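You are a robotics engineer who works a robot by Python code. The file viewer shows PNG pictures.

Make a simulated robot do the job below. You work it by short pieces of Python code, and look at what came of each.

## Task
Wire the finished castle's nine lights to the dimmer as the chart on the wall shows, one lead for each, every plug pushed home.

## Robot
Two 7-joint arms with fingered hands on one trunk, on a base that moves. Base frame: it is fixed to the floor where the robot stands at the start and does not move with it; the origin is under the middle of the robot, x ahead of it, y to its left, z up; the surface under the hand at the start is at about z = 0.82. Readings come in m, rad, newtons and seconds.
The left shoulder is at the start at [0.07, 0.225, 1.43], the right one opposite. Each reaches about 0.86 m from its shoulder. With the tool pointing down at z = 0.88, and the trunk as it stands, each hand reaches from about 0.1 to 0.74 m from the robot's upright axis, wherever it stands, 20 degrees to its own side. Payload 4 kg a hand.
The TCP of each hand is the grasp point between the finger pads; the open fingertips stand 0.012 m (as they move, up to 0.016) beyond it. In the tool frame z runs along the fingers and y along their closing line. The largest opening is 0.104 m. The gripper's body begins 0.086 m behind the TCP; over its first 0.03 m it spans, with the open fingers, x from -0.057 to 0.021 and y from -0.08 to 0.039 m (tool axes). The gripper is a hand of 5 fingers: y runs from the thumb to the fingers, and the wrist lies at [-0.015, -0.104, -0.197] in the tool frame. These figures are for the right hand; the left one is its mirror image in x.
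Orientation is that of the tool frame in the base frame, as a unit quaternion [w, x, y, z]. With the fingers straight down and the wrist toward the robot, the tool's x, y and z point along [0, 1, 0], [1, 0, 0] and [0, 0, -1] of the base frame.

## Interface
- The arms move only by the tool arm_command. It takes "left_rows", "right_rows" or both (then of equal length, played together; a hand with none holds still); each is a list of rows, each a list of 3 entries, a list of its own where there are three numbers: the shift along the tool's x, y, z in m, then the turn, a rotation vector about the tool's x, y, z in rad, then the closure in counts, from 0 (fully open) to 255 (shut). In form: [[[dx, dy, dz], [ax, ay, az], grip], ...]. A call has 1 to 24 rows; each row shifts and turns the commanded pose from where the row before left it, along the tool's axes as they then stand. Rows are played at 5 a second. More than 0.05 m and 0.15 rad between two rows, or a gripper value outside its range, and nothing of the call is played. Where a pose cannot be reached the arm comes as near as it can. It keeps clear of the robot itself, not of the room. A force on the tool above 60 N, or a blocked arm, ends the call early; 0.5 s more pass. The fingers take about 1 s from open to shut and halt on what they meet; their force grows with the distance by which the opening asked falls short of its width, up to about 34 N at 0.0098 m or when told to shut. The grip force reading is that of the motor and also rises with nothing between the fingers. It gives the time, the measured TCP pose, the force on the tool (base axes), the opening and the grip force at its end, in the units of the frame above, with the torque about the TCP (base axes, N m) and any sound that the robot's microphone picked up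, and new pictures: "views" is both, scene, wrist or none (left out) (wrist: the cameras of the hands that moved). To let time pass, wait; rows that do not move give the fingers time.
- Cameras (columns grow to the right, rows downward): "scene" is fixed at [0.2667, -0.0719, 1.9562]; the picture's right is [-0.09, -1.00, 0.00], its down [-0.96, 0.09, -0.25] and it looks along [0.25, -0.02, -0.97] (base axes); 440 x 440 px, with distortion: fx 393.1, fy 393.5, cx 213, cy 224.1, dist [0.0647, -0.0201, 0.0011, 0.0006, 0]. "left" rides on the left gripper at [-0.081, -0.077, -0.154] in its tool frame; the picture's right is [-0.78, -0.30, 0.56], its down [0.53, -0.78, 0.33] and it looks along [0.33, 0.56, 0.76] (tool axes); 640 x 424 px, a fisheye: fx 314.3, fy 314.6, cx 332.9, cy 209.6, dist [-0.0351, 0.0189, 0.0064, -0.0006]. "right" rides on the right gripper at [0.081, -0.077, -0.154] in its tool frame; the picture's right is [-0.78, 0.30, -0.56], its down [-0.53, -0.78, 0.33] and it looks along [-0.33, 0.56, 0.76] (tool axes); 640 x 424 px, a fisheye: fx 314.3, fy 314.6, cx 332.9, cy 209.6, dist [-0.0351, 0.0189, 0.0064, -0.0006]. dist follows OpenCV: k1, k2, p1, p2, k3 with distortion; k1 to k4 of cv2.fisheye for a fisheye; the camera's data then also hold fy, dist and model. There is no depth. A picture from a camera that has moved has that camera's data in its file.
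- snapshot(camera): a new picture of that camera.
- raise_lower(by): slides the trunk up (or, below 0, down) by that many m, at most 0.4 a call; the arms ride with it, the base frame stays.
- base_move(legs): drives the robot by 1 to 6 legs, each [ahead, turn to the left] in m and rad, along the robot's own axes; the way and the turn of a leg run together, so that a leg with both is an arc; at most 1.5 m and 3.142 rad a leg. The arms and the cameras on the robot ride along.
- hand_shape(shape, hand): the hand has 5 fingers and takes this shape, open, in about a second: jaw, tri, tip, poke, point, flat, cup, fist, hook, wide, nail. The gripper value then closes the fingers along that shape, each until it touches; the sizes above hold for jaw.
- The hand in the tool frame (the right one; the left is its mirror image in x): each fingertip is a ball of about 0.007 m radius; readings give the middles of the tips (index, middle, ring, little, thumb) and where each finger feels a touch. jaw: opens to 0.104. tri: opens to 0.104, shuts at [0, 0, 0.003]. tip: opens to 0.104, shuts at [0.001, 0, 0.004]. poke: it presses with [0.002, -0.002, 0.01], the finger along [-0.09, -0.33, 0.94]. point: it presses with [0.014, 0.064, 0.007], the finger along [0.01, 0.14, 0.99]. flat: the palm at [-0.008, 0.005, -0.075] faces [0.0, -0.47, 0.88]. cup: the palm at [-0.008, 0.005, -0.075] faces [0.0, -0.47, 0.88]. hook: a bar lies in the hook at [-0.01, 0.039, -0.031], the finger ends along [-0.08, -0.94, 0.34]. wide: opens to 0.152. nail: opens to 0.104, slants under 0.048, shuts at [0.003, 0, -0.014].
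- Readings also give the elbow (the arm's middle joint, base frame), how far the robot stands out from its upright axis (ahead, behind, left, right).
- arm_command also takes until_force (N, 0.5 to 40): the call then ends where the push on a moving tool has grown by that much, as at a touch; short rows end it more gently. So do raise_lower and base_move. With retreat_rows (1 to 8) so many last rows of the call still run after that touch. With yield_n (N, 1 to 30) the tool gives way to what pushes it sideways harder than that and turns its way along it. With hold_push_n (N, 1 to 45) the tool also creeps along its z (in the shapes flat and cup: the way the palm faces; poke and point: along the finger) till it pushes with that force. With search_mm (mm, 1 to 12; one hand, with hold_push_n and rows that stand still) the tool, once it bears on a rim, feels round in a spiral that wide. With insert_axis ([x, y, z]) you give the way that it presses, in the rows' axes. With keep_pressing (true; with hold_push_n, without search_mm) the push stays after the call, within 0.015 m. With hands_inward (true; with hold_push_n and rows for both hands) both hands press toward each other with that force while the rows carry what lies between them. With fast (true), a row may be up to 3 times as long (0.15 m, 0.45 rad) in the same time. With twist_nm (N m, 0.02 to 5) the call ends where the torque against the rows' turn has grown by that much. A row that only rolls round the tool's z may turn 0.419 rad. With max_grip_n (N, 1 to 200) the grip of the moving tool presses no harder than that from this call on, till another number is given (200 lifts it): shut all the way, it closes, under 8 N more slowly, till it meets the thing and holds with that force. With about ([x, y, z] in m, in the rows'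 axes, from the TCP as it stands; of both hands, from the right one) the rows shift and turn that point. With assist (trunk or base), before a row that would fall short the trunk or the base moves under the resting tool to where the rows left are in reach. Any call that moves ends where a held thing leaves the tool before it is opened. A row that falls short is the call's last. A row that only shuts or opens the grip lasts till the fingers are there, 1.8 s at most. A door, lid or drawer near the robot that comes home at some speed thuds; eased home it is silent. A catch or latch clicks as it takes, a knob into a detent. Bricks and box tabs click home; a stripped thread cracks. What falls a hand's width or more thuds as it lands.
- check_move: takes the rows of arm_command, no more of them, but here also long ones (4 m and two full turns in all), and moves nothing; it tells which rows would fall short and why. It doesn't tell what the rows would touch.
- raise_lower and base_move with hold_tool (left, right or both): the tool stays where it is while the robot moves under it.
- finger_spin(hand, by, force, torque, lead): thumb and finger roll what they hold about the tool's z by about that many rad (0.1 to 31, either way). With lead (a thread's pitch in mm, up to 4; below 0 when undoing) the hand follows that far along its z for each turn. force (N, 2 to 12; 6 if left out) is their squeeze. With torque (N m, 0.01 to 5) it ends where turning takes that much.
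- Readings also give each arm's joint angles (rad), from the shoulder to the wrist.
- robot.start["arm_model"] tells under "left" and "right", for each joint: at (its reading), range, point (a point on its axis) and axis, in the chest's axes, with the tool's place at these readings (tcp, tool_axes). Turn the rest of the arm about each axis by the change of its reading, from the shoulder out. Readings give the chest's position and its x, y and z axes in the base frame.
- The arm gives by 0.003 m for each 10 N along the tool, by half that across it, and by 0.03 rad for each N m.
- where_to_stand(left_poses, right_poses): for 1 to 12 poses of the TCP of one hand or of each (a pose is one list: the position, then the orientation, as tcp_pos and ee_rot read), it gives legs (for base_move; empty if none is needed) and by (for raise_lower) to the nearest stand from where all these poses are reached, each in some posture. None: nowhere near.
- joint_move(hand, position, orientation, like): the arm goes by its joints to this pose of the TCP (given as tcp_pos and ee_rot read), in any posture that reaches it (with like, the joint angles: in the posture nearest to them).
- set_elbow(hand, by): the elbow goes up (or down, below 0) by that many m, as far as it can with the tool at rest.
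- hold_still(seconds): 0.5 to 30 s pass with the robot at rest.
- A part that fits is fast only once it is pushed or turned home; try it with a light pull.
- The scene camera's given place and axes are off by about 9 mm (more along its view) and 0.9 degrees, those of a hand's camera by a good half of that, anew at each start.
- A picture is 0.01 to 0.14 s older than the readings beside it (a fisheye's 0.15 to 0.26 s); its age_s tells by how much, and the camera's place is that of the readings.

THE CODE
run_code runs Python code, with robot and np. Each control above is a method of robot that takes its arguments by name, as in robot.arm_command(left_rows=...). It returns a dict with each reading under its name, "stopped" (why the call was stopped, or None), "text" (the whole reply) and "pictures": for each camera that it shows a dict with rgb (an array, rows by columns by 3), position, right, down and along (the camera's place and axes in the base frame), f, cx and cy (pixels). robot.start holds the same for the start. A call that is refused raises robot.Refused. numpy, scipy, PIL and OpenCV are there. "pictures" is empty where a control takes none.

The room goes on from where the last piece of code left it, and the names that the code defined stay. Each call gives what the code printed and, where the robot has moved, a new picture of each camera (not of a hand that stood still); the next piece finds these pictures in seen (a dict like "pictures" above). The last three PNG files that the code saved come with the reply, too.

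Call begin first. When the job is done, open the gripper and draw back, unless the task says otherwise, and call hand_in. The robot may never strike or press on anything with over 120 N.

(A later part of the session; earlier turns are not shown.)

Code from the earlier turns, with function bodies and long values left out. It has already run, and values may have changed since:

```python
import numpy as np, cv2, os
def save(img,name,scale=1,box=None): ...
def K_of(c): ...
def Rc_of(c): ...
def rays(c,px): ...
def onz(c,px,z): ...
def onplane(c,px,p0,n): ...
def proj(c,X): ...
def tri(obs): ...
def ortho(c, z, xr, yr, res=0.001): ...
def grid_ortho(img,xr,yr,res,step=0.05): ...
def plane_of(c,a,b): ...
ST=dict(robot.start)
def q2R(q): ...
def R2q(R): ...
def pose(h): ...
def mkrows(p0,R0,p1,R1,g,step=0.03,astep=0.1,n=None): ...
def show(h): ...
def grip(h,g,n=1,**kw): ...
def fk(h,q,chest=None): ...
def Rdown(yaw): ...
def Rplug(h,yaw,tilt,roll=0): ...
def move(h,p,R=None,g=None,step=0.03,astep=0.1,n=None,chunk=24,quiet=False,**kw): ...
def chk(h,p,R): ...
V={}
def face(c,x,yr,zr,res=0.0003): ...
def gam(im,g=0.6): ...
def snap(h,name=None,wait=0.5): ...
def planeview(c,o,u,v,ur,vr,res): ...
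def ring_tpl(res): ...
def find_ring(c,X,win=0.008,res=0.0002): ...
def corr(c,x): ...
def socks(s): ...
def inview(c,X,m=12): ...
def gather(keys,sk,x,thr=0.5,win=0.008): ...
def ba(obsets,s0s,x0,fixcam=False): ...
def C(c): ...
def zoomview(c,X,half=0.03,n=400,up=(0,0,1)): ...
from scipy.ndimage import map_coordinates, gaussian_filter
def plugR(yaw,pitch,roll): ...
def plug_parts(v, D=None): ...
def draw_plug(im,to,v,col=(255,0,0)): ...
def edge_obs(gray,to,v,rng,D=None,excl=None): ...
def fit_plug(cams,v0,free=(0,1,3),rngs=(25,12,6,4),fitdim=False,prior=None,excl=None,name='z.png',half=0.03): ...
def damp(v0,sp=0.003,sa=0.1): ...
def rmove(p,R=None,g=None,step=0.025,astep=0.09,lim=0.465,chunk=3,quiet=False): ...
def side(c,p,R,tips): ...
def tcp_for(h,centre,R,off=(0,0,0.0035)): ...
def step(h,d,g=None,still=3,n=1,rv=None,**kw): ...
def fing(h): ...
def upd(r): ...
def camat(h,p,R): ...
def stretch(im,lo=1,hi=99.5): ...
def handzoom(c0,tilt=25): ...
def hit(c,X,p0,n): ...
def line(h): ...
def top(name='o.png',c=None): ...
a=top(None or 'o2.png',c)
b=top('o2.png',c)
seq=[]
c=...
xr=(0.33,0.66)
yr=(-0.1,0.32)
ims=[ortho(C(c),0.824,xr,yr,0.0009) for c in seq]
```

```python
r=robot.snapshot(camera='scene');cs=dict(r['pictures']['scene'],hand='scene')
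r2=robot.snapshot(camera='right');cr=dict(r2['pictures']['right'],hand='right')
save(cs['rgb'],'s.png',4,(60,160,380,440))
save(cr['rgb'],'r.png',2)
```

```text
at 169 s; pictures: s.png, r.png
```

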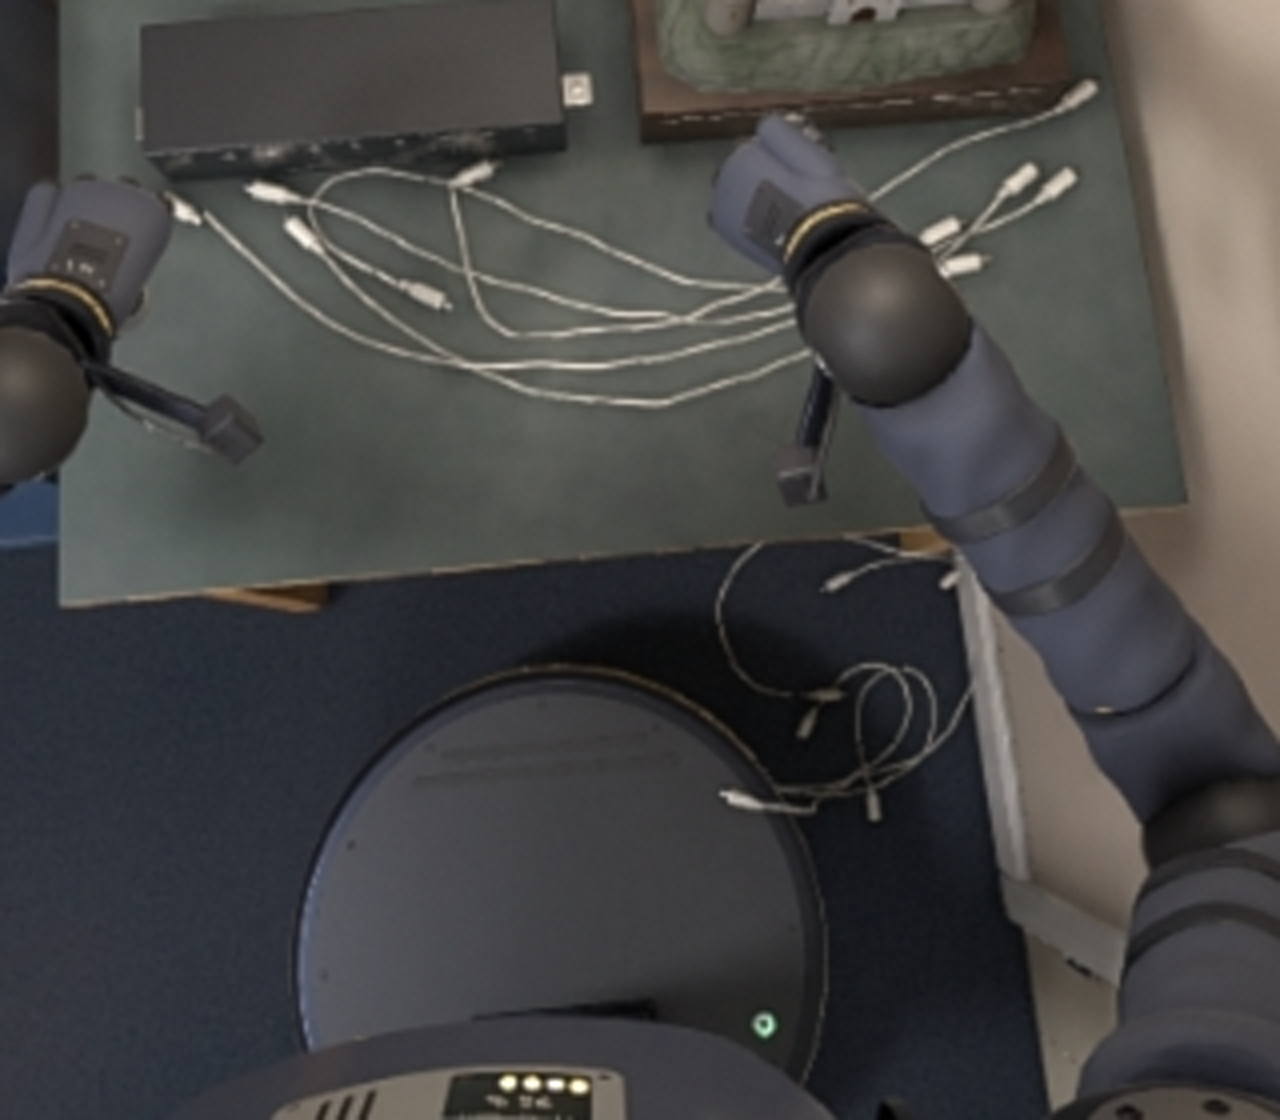

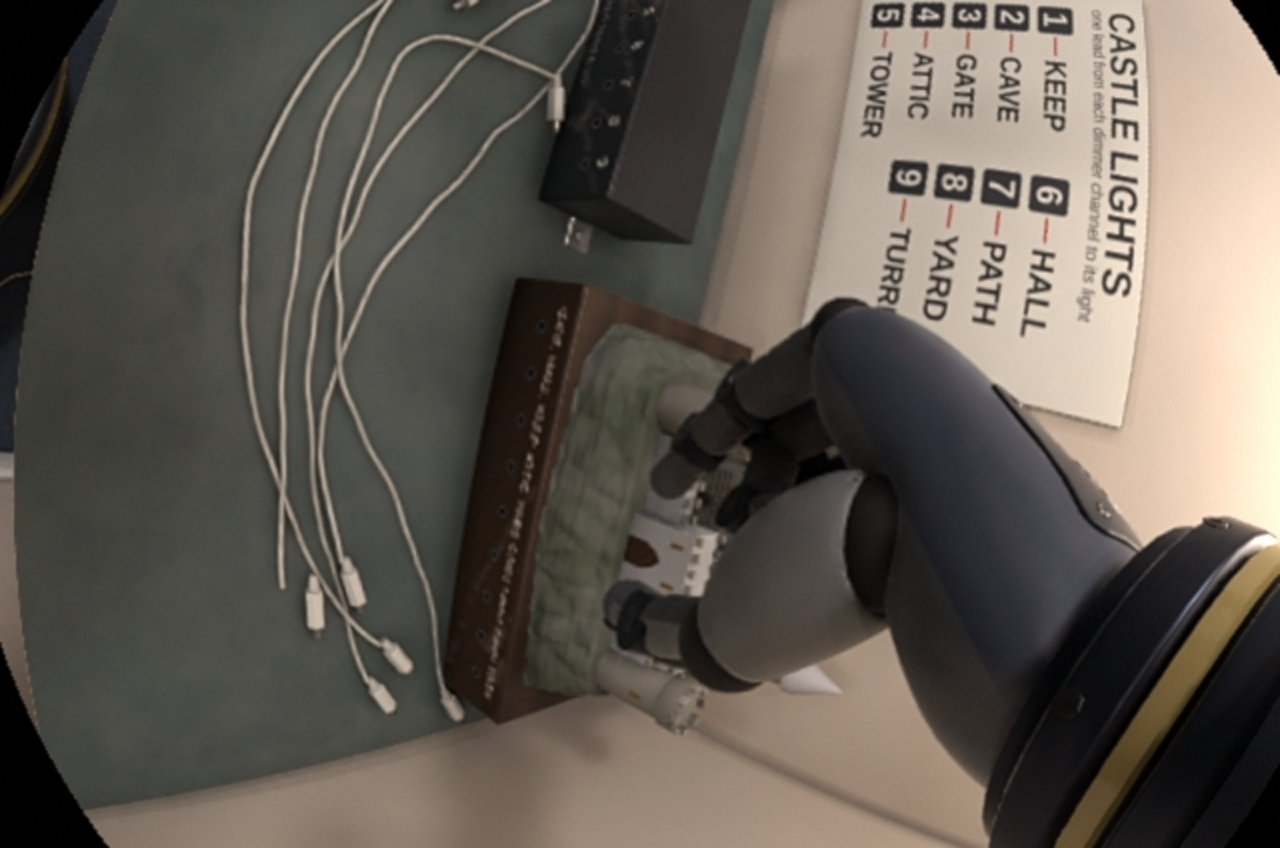

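```python
def qs(h):
    r=robot.snapshot(camera=h);c=dict(r['pictures'][h],hand=h);return c
seq=[]
for i in range(4):
    seq.append(qs('scene'))
    if i<3: r=upd(robot.hold_still(seconds=1.0))
ims=[cv2.resize(c['rgb'][180:390,70:360],None,fx=2.5,fy=2.5,interpolation=cv2.INTER_CUBIC) for c in seq]
save(np.vstack([np.hstack(ims[i:i+2]) for i in (0,2)]),'seq.png')
print(r['text'])
```

```text
clock: 176.1
left_tcp_pos: [0.5189, 0.2003, 1.0198]
left_ee_rot: [-0.071, 0.811, 0.571, 0.106]
left_wrist_force: [0.0, -1.1, 0.9]
left_mean force: [-0.08, 0.07, 0.15]
left_torque: [0.01, -0.02, -0.01]
left_grip_width: 0.0205
left_grasp_force: 0.1
left_shape: tip
left_fingertips: [[0.0002, 0.0181, 0.0045], [0.0081, -0.004, -0.047], [0.0252, -0.0073, -0.055], [0.036, -0.0087, -0.0618], [-0.0003, -0.0188, 0.0014]]
left_joint angles: [0.73, 0.827, -1.223, 1.913, 0.325, -1.133, 0.763]
left_elbow: [0.2339, 0.4562, 1.258]
right_tcp_pos: [0.5198, -0.2194, 1.0584]
right_ee_rot: [0.246, 0.248, 0.914, -0.207]
right_wrist_force: [0.0, -0.7, 0.2]
right_mean force: [0.21, -0.08, -0.16]
right_torque: [0.03, -0.02, -0.02]
right_grip_width: 0.0283
right_grasp_force: 0.0
right_shape: tip
right_fingertips: [[-0.0004, 0.0222, 0.0037], [-0.0085, -0.0029, -0.0478], [-0.0253, -0.0064, -0.0551], [-0.0363, -0.0083, -0.0607], [0.0003, -0.0228, 0.0024]]
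right_joint angles: [0.243, 0.468, -0.433, 2.0, 0.274, -1.375, -0.66]
right_elbow: [0.1596, -0.3662, 1.1439]
trunk travel left (down, up): [-0.925, 0.015]
robot x, y, heading: [-0.0006, -0.0029, 0.003]
stands out: [0.562, 0.27, 0.529, 0.441]
chest position: [0.0007, -0.0003, 1.4287]
chest axes: [[1.0, 0.0, -0.0001], [0.0, 1.0, -0.0001], [0.0001, 0.0001, 1.0]]
at 177 s; pictures: scene, seq.png
```

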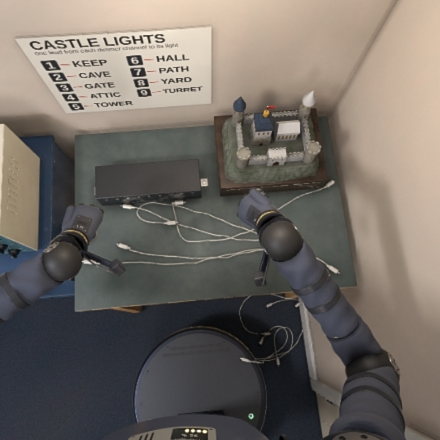

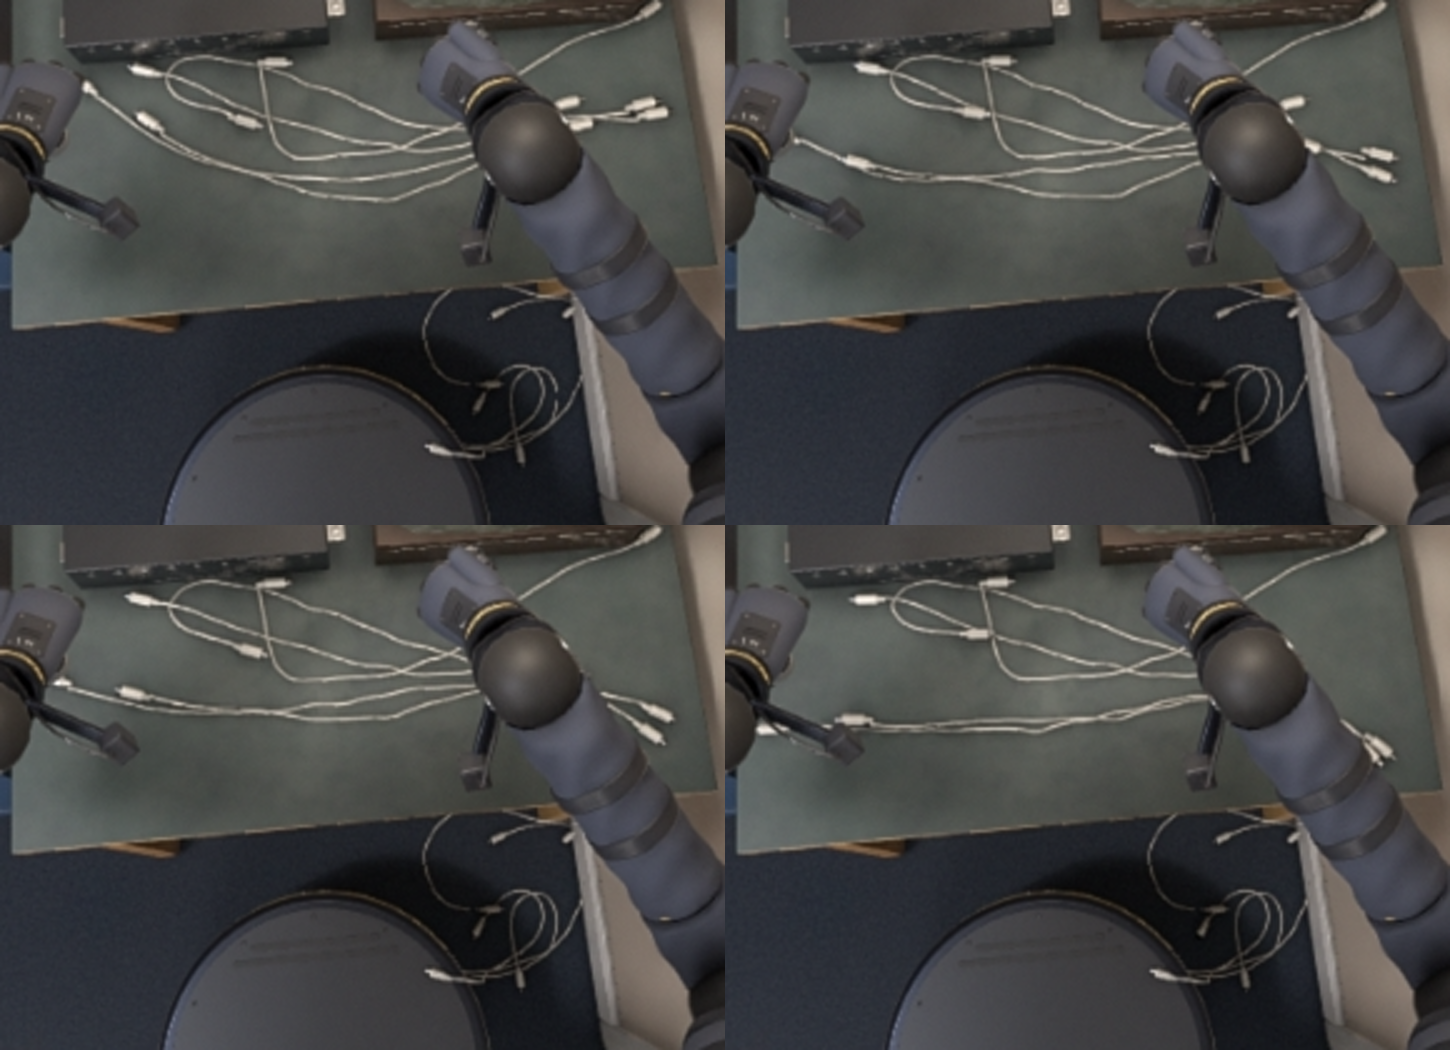

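```python
xr=(0.38,0.66);yr=(-0.5,0.1)
ims=[grid_ortho(ortho(C(k),0.823,xr,yr,0.0006),xr,yr,0.0006) for k in ['A5','A6','A7']]
save(np.vstack(ims),'seq.png')
```

```text
at 177 s; pictures: seq.png
```

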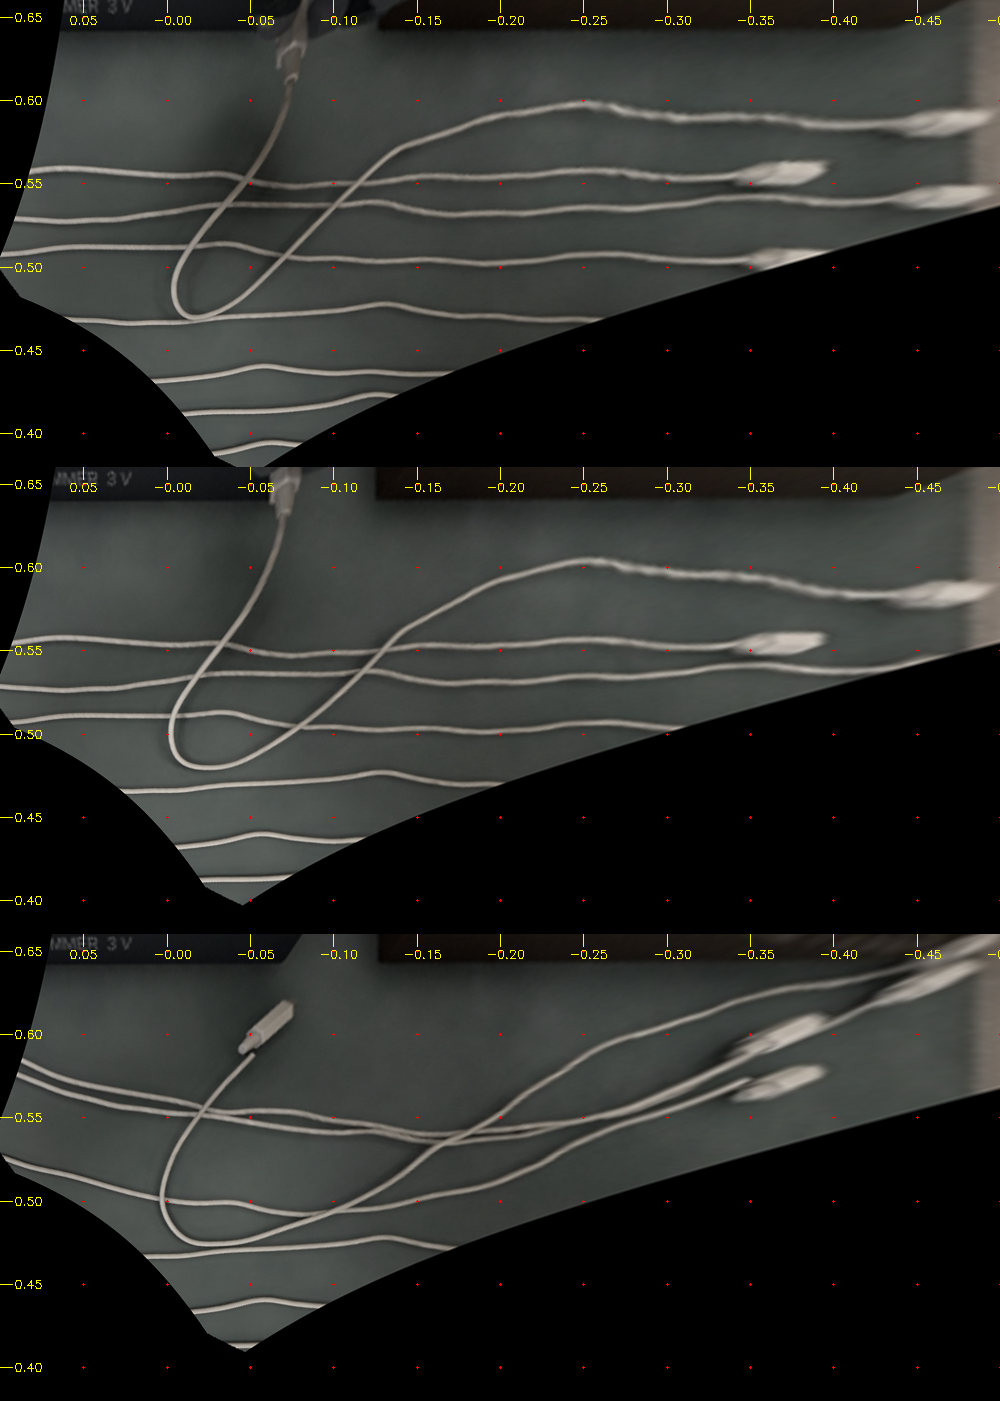

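```python
def cords_at(cs,y,x0=0.345,x1=0.56):
    xs=np.arange(x0,x1,0.001);g=cs['rgb'].astype(np.float32).mean(2);pr=0
    for dy in (-0.005,0,0.005):
        p=proj(cs,np.c_[xs,np.full(len(xs),y+dy),np.full(len(xs),0.822)])
        pr=pr+map_coordinates(g,[p[:,1],p[:,0]],order=1)/3
    base=np.median(pr)
    return [round(xs[i]-0.002,3) for i in range(1,len(xs)-1) if pr[i]>base+22 and pr[i]>=pr[i-1] and pr[i]>pr[i+1]]
cs=qs('scene')
yy=0.04
xs_=cords_at(cs,yy);print(xs_)
front=[x for x in xs_ if x<0.505]
if front:
    xc=float(np.clip(min(front)+0.012,0.402,0.47))
    p0,R0=pose('left');Rc_=Rplug('left',90,5)
    p1=np.array([xc,yy,0.85]);p2=np.array([xc,yy,0.8325])
    rows=mkrows(p0,R0,p1,Rc_,0,step=0.049,astep=0.14)+mkrows(p1,Rc_,p2,Rc_,0,n=2)+[[[0,0,0],[0,0,0],0]]
    r=upd(robot.arm_command(left_rows=rows));show('left')
    r=grip('left',238,1,max_grip_n=8,views='both');show('left');fing('left')
top(c=cs);
```

```text
[np.float64(0.44), np.float64(0.466), np.float64(0.554)]
left t=181.6 p [0.4504 0.0401 0.8328] F [ 1.1 -0.9 -0.3] w 0.0966 gf 0.2 elb [0.2076 0.2929 1.1369] out [0.56, 0.27, 0.368, 0.441] stop None
left t=183.1 p [0.4503 0.0413 0.8336] F [0.6 0.4 2.5] w 0.0254 gf 0.1 elb [0.2076 0.2929 1.1369] out [0.56, 0.27, 0.369, 0.441] stop None
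  w 0.0254 gf 0.1 idx [-0.0005, 0.025, 0.005] th [-0.0013, -0.0192, 0.0026] touch [[-0.0011, 0.0252, 0.0128], None, None, None, None] F [0.09, -0.17, 1.35]
at 184 s; pictures: scene, left, o.png
```

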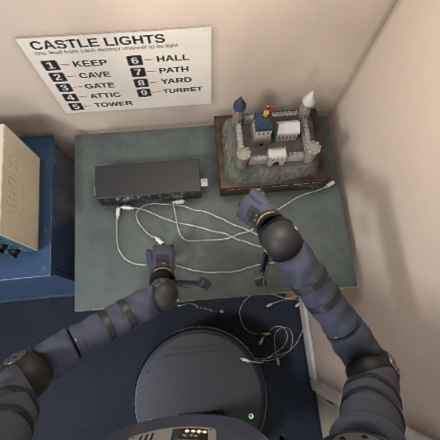

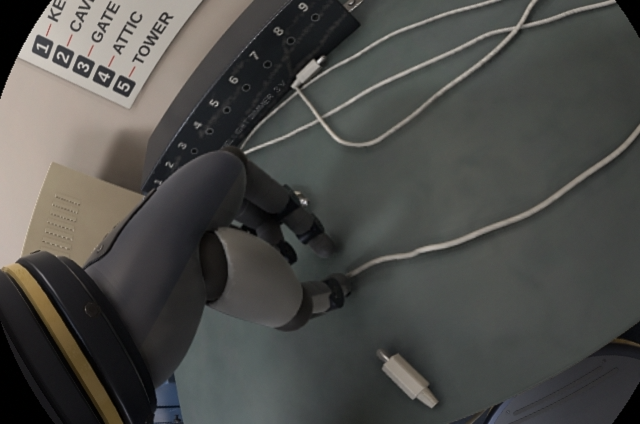

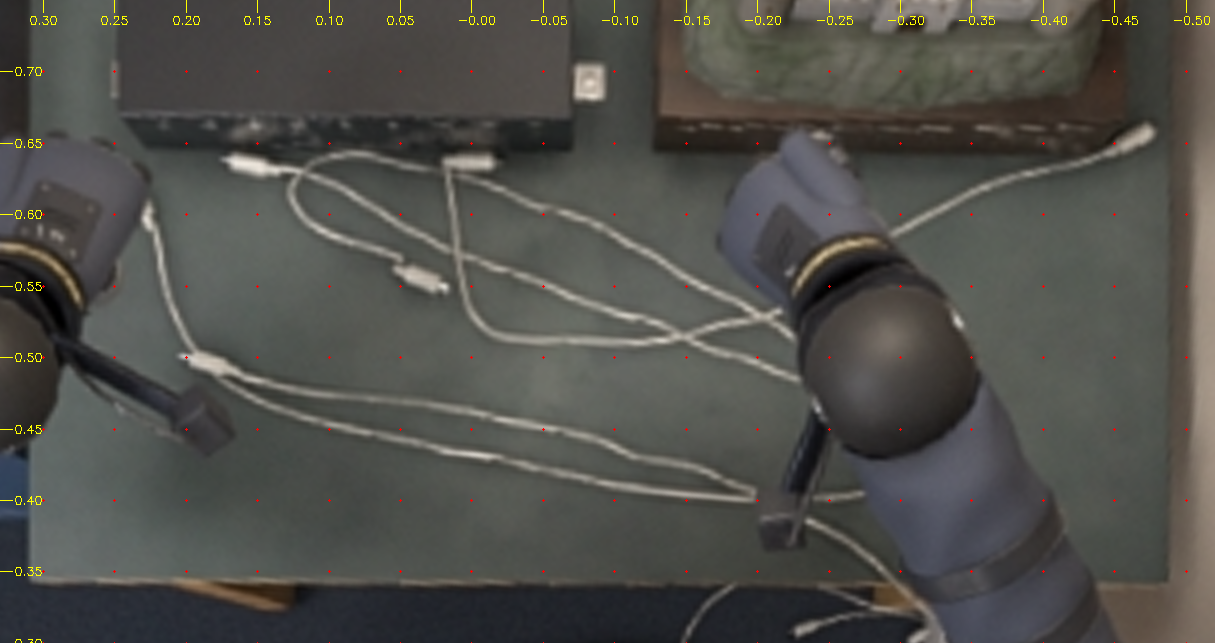

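```python
r=step('left',[0,0,0.0007],still=2);fing('left')
cs=qs('scene');cl=qs('left');cr=qs('right')
save(cs['rgb'],'s.png',4,(60,160,380,440))
save(cl['rgb'],'l.png',2)
save(cr['rgb'],'r.png',2)
```

```text
!! heard: thud, thud, thud
  w 0.0053 gf 0.1 idx [-0.0005, 0.0107, 0.0038] th [0.0005, -0.011, 0.0025] touch [[-0.0042, 0.0127, 0.0127], None, None, None, None] F [-0.14, -0.32, 1.27]
at 188 s; pictures: scene, left, s.png, l.png, r.png
```

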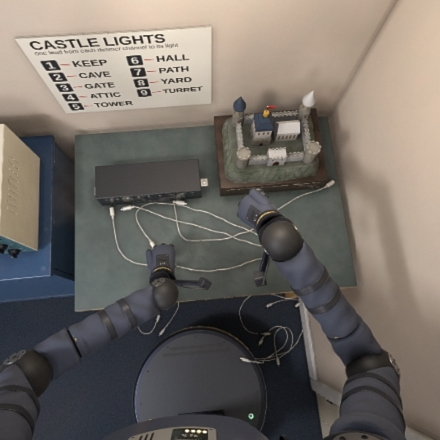

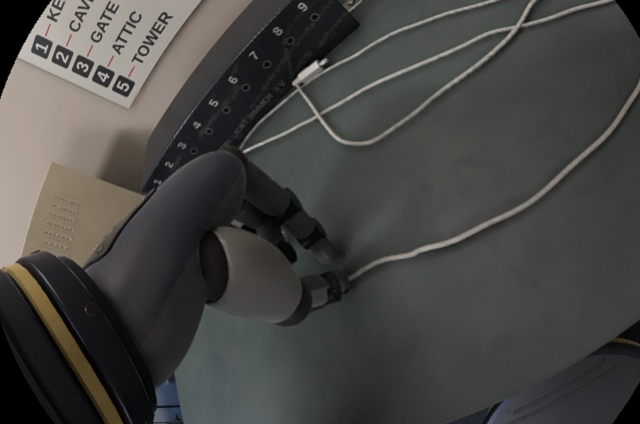

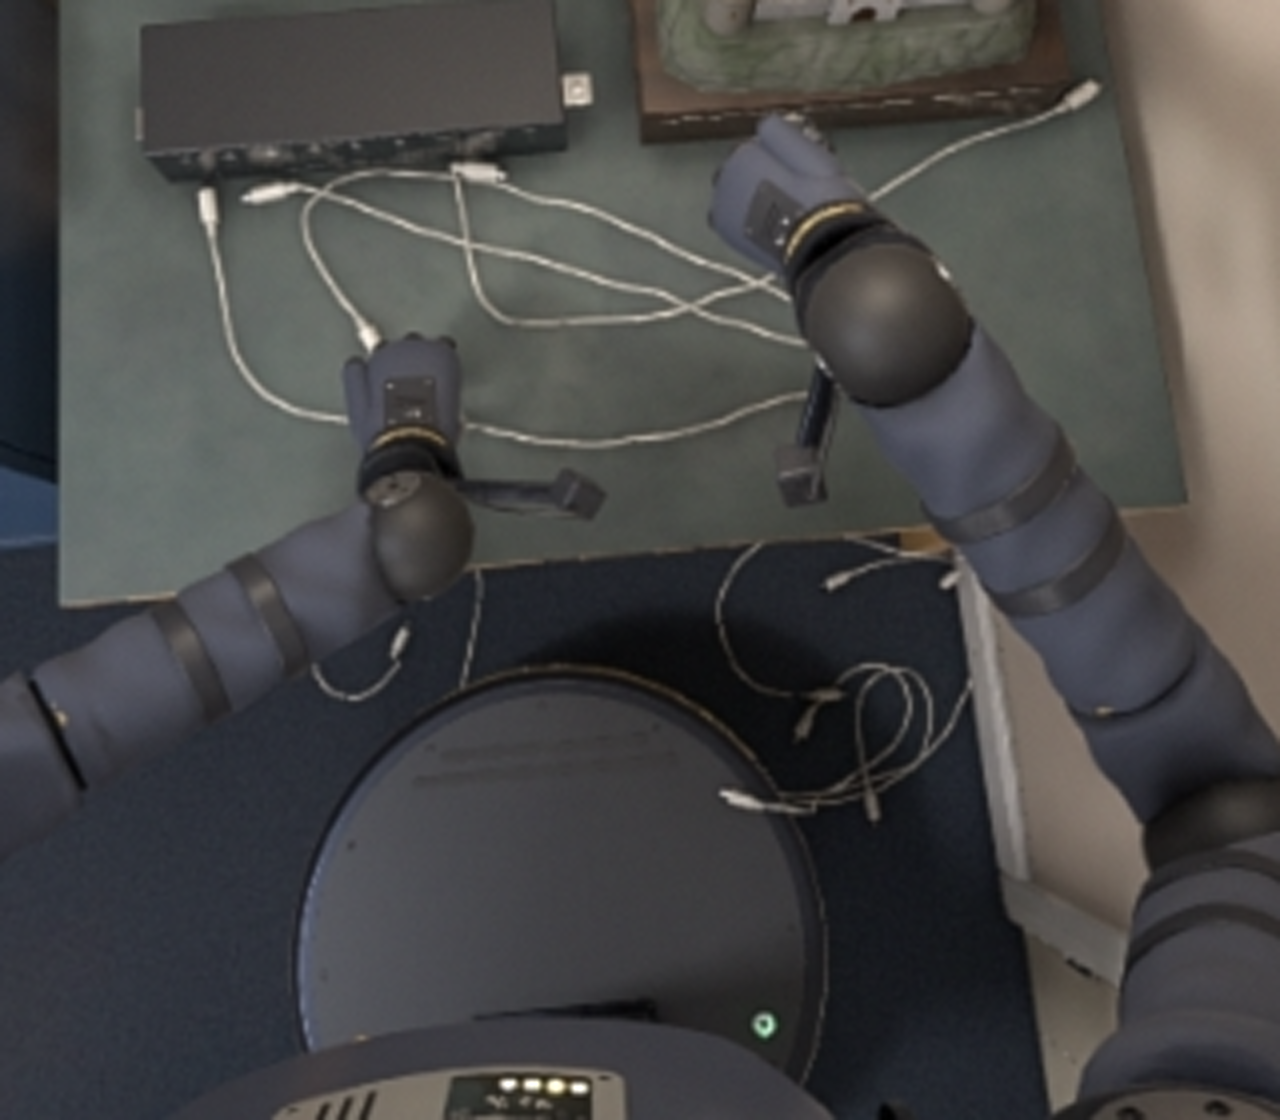

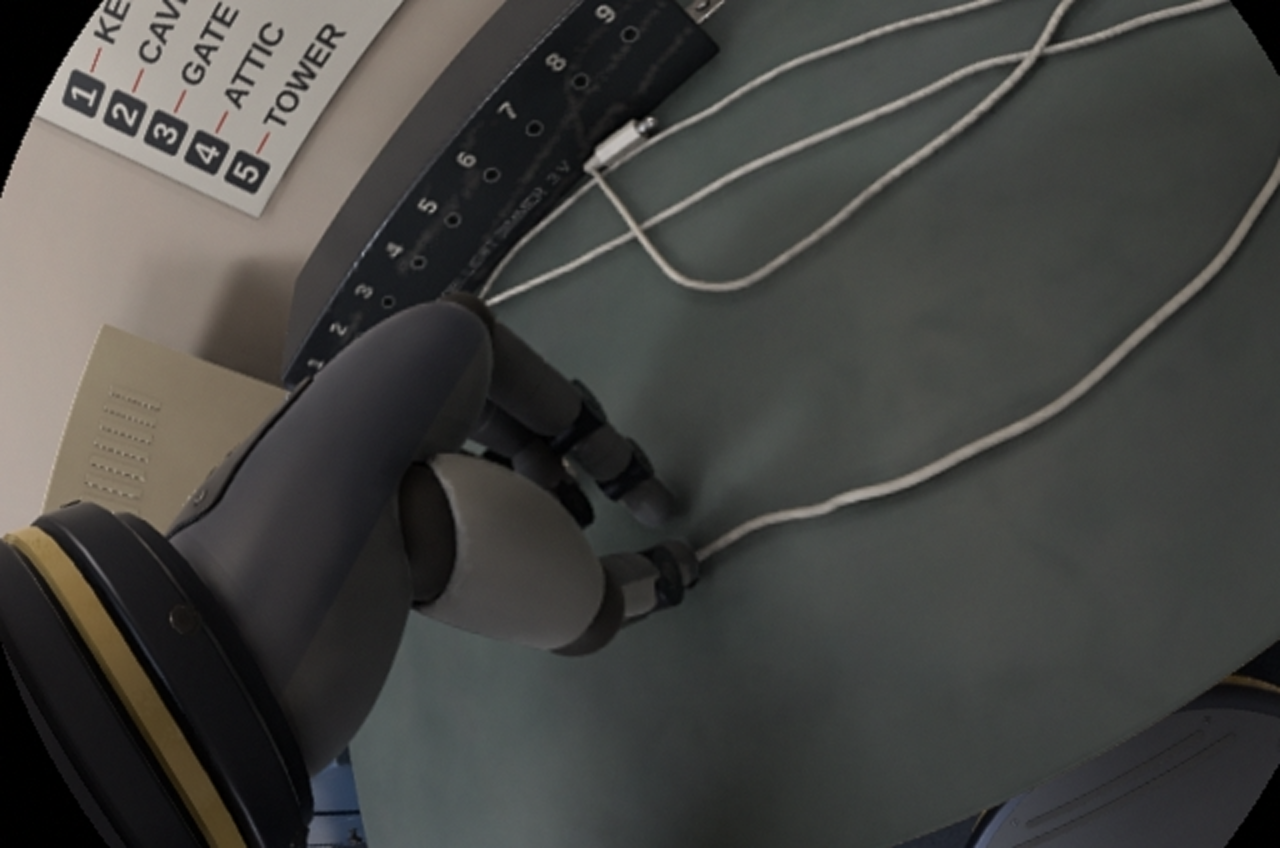

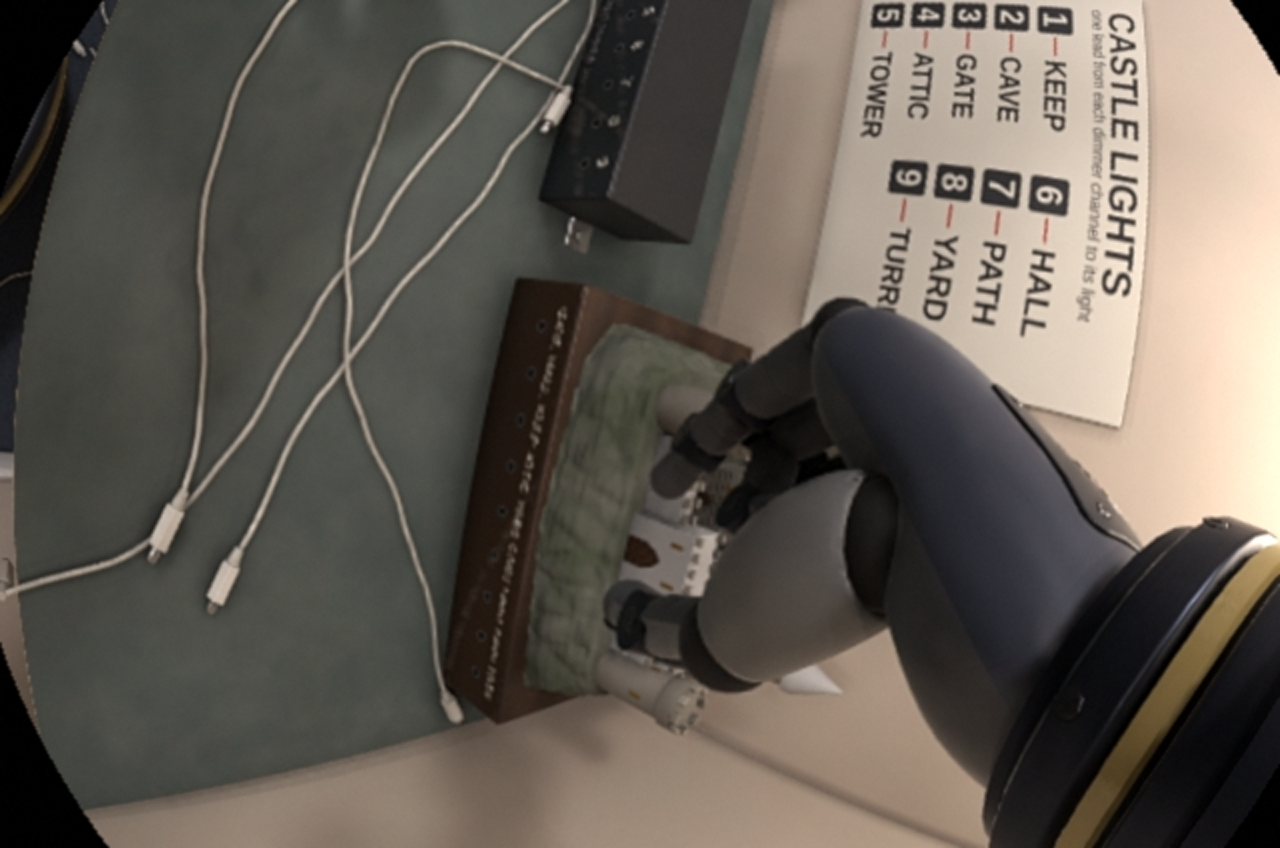

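```python
r=step('left',[0,0,-0.0015],still=2);fing('left')
seq=[];sr=[]
for i in range(4):
    seq.append(qs('scene'));sr.append(qs('right'))
    if i<3: r=upd(robot.hold_still(seconds=1.5))
def strip(seq,name='seq.png',box=(70,180,360,390),s=2.5,cols=2):
    ims=[cv2.resize(c['rgb'][box[1]:box[3],box[0]:box[2]],None,fx=s,fy=s,interpolation=cv2.INTER_CUBIC) for c in seq]
    while len(ims)%cols: ims.append(ims[0]*0)
    save(np.vstack([np.hstack(ims[i:i+cols]) for i in range(0,len(ims),cols)]),name)
strip(seq);strip(sr,'seq2.png',(0,0,320,424),1.5,4)
```

```text
w 0.0065 gf 0.2 idx [-0.0014, 0.0107, 0.0035] th [-0.0004, -0.0126, 0.0025] touch [[-0.0037, 0.0129, 0.0116], None, None, None, [-0.0038, -0.0149, 0.0131]] F [-0.3, -0.47, 3.51]
at 200 s; pictures: scene, seq.png, seq2.png
```

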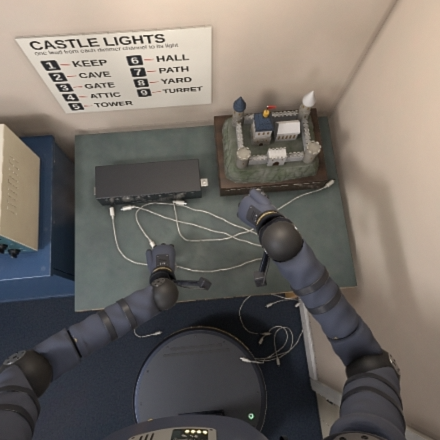

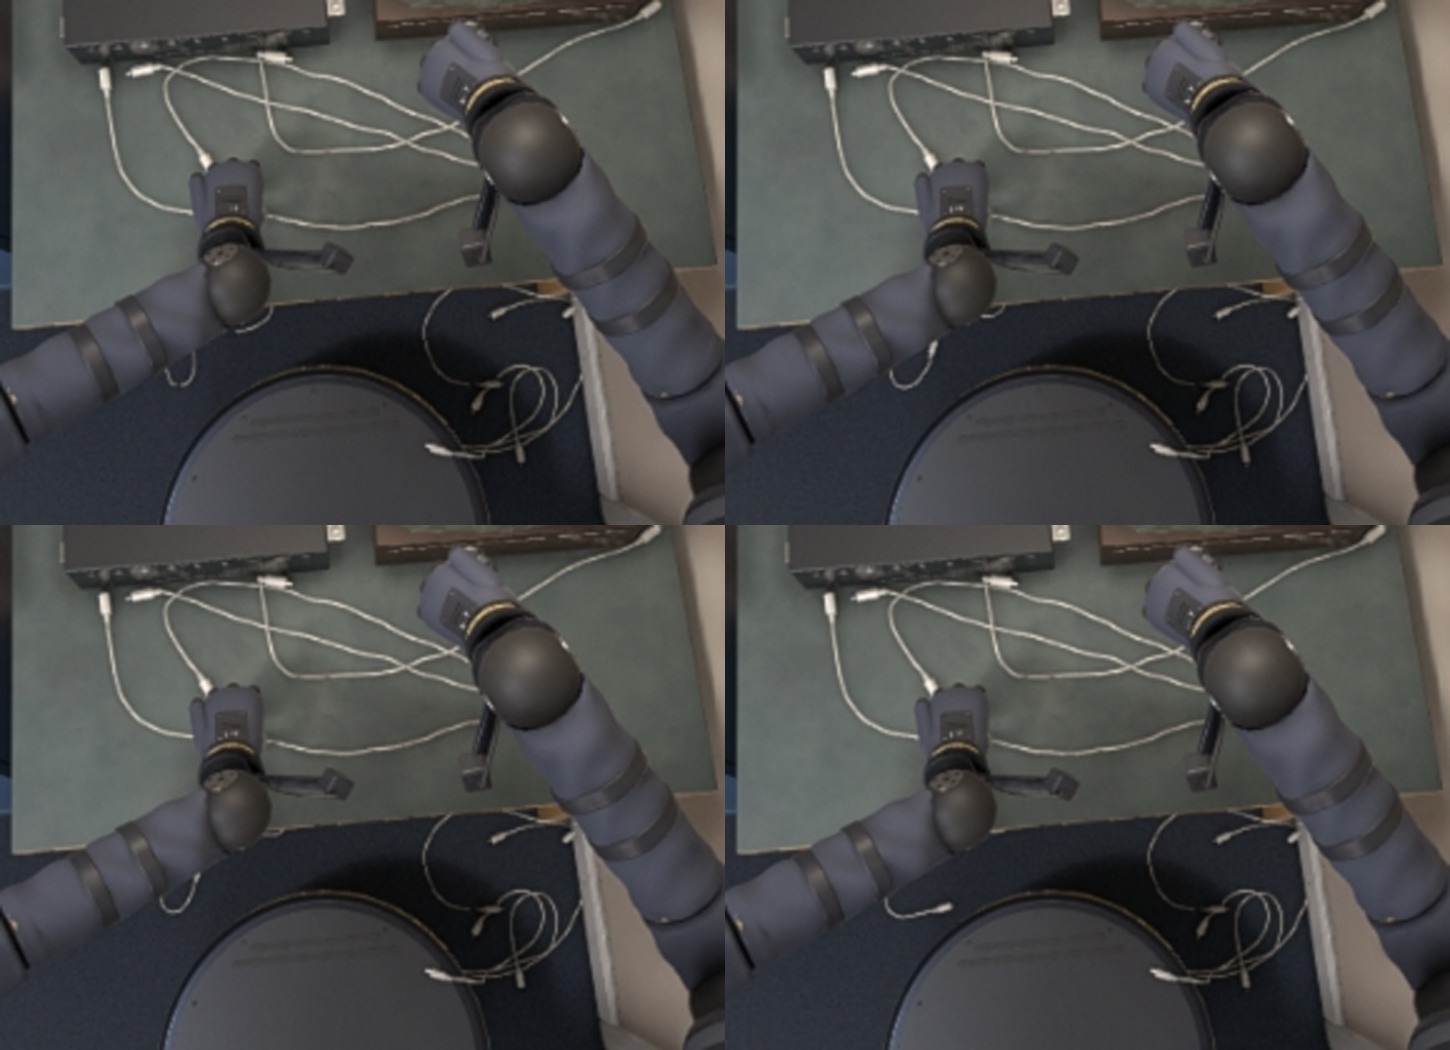

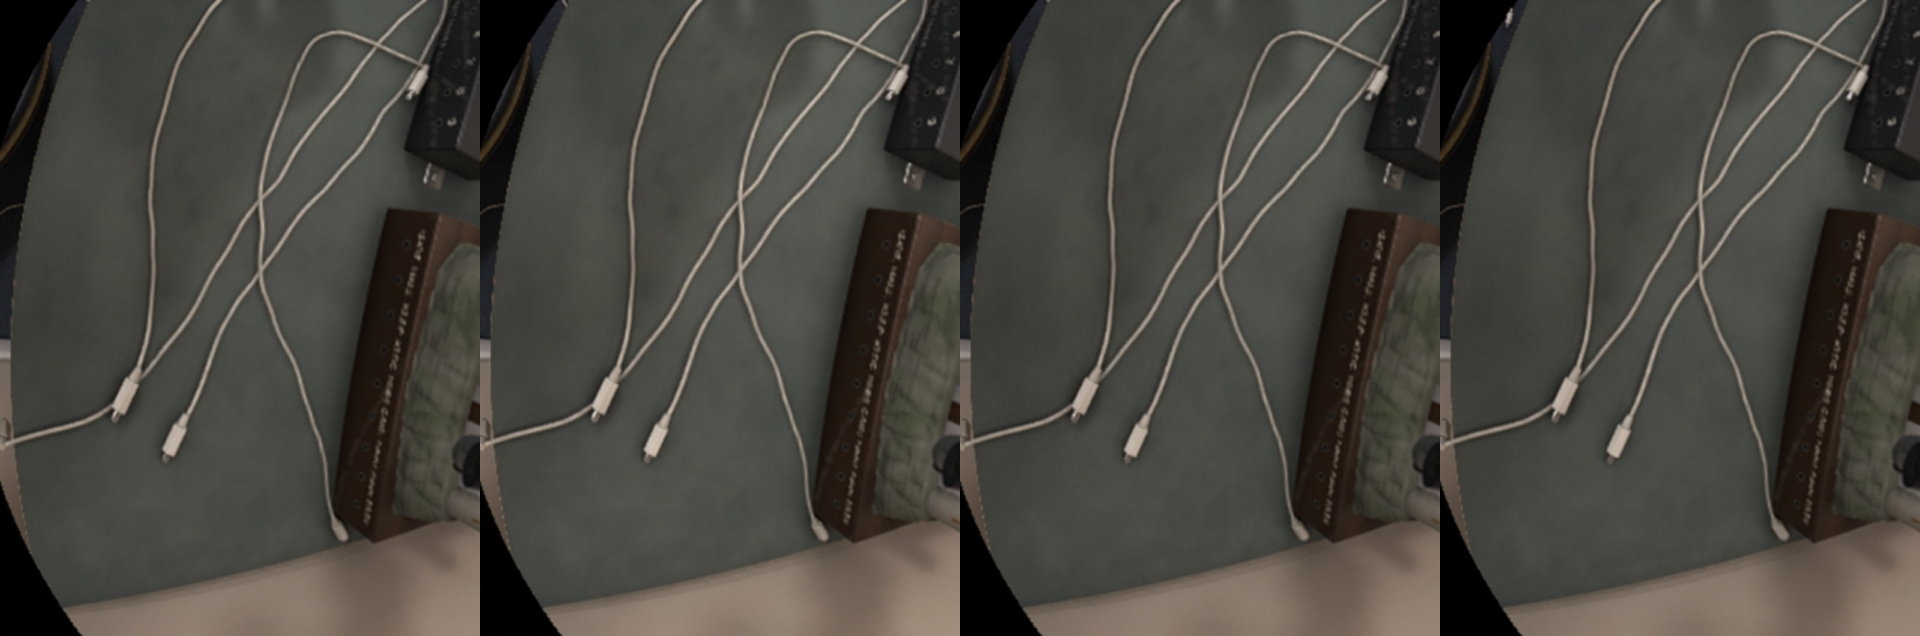

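```python
def diffpx(a,b,box=None,thr=40):
    d=np.abs(cv2.GaussianBlur(a['rgb'],(3,3),0).astype(int)-cv2.GaussianBlur(b['rgb'],(3,3),0)).mean(2)
    if box: d=d[box[1]:box[3],box[0]:box[2]]
    return int((d>thr).sum())
a=qs('right')
r=step('left',[0,0,0.002],still=1)
r=step('left',[0,0,0.0],g=200,still=1)
r=step('left',[0,0,0.008],n=4,still=1)
sr=[a];seq=[]
for i in range(3):
    b=qs('right');sr.append(b);seq.append(qs('scene'));n=diffpx(a,b,(0,0,300,424));print(ST['clock'],n)
    if n>150:
        print('moving again');step('left',[0,0,-0.0095],n=2,still=0);grip('left',238,1);break
    upd(robot.hold_still(seconds=1.5))
strip(seq);strip(sr,'seq2.png',(0,0,320,424),1.5,4)
```

```text
206.3 687
moving again
at 209 s; pictures: scene, seq.png, seq2.png
```

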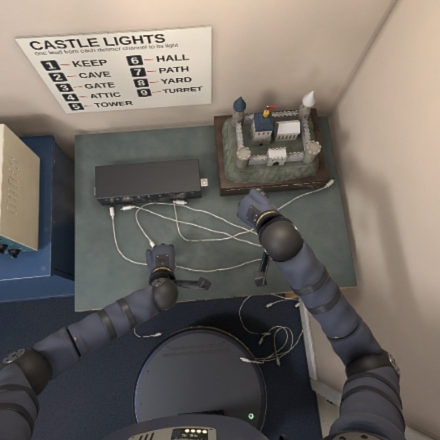

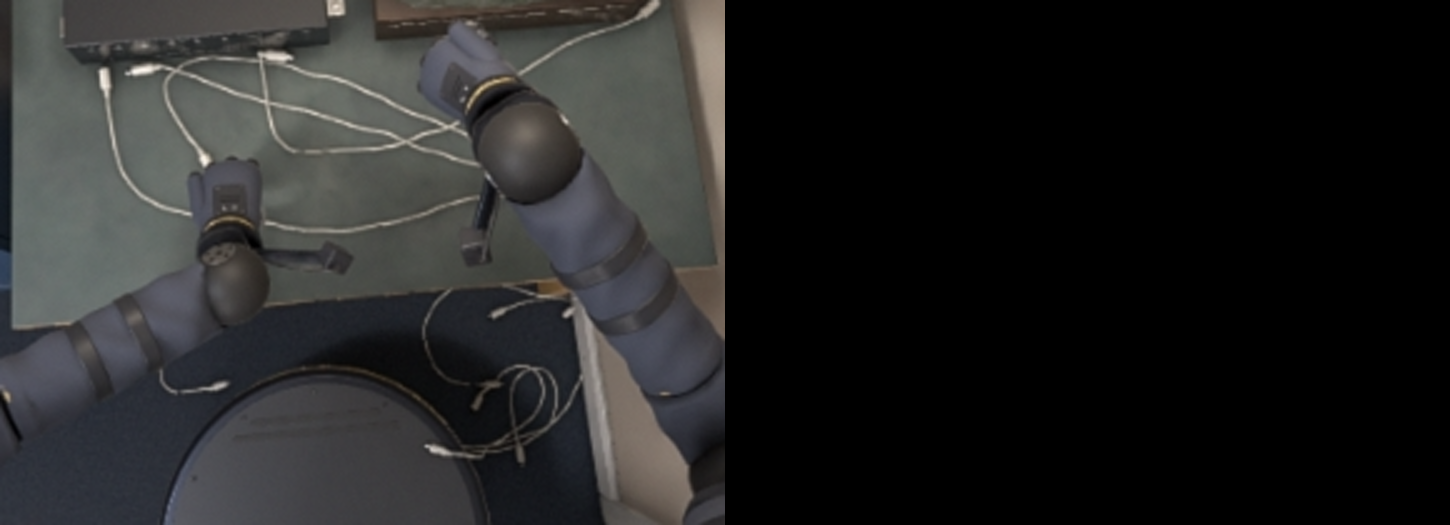

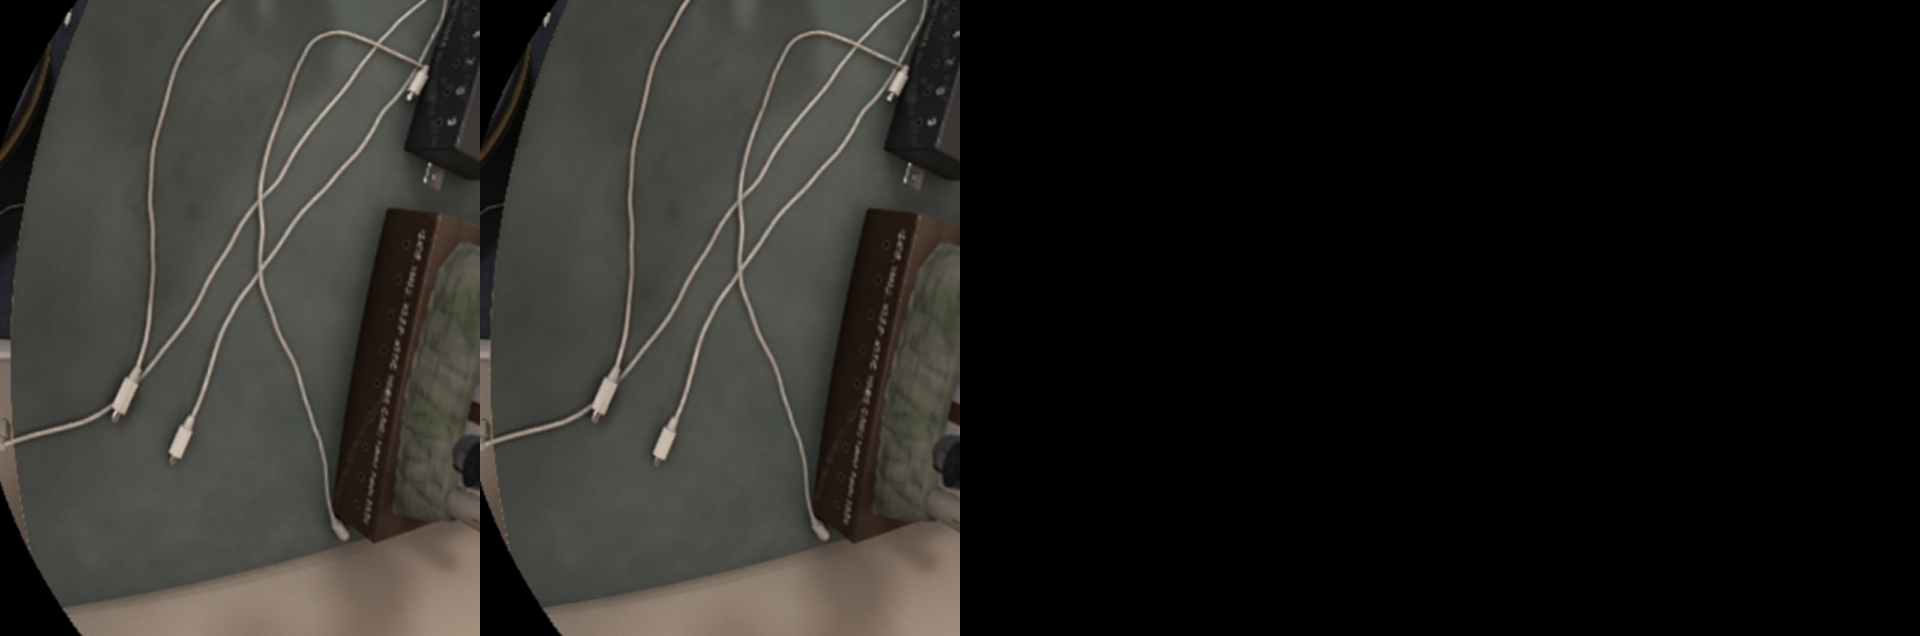

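```python
a0=qs('right')
r=step('left',[0,0,0.002],still=0)
r=step('left',[0,0,0.008],g=200,n=4,still=2)
a=qs('right')
sr=[a0,a];seq=[qs('scene')]
for i in range(4):
    upd(robot.hold_still(seconds=1.5))
    b=qs('right');sr.append(b);n=diffpx(a,b,(0,0,300,424));print(ST['clock'],n)
    if n>1500:
        print('moving again');step('left',[0,0,-0.0095],n=2,still=0);grip('left',238,1);break
seq.append(qs('scene'))
strip(seq);strip(sr,'seq2.png',(0,0,320,424),1.3,3)
```

```text
217.3 502
219.5 936
221.6 929
223.7 1054
at 225 s; pictures: scene, left, seq.png, seq2.png
```

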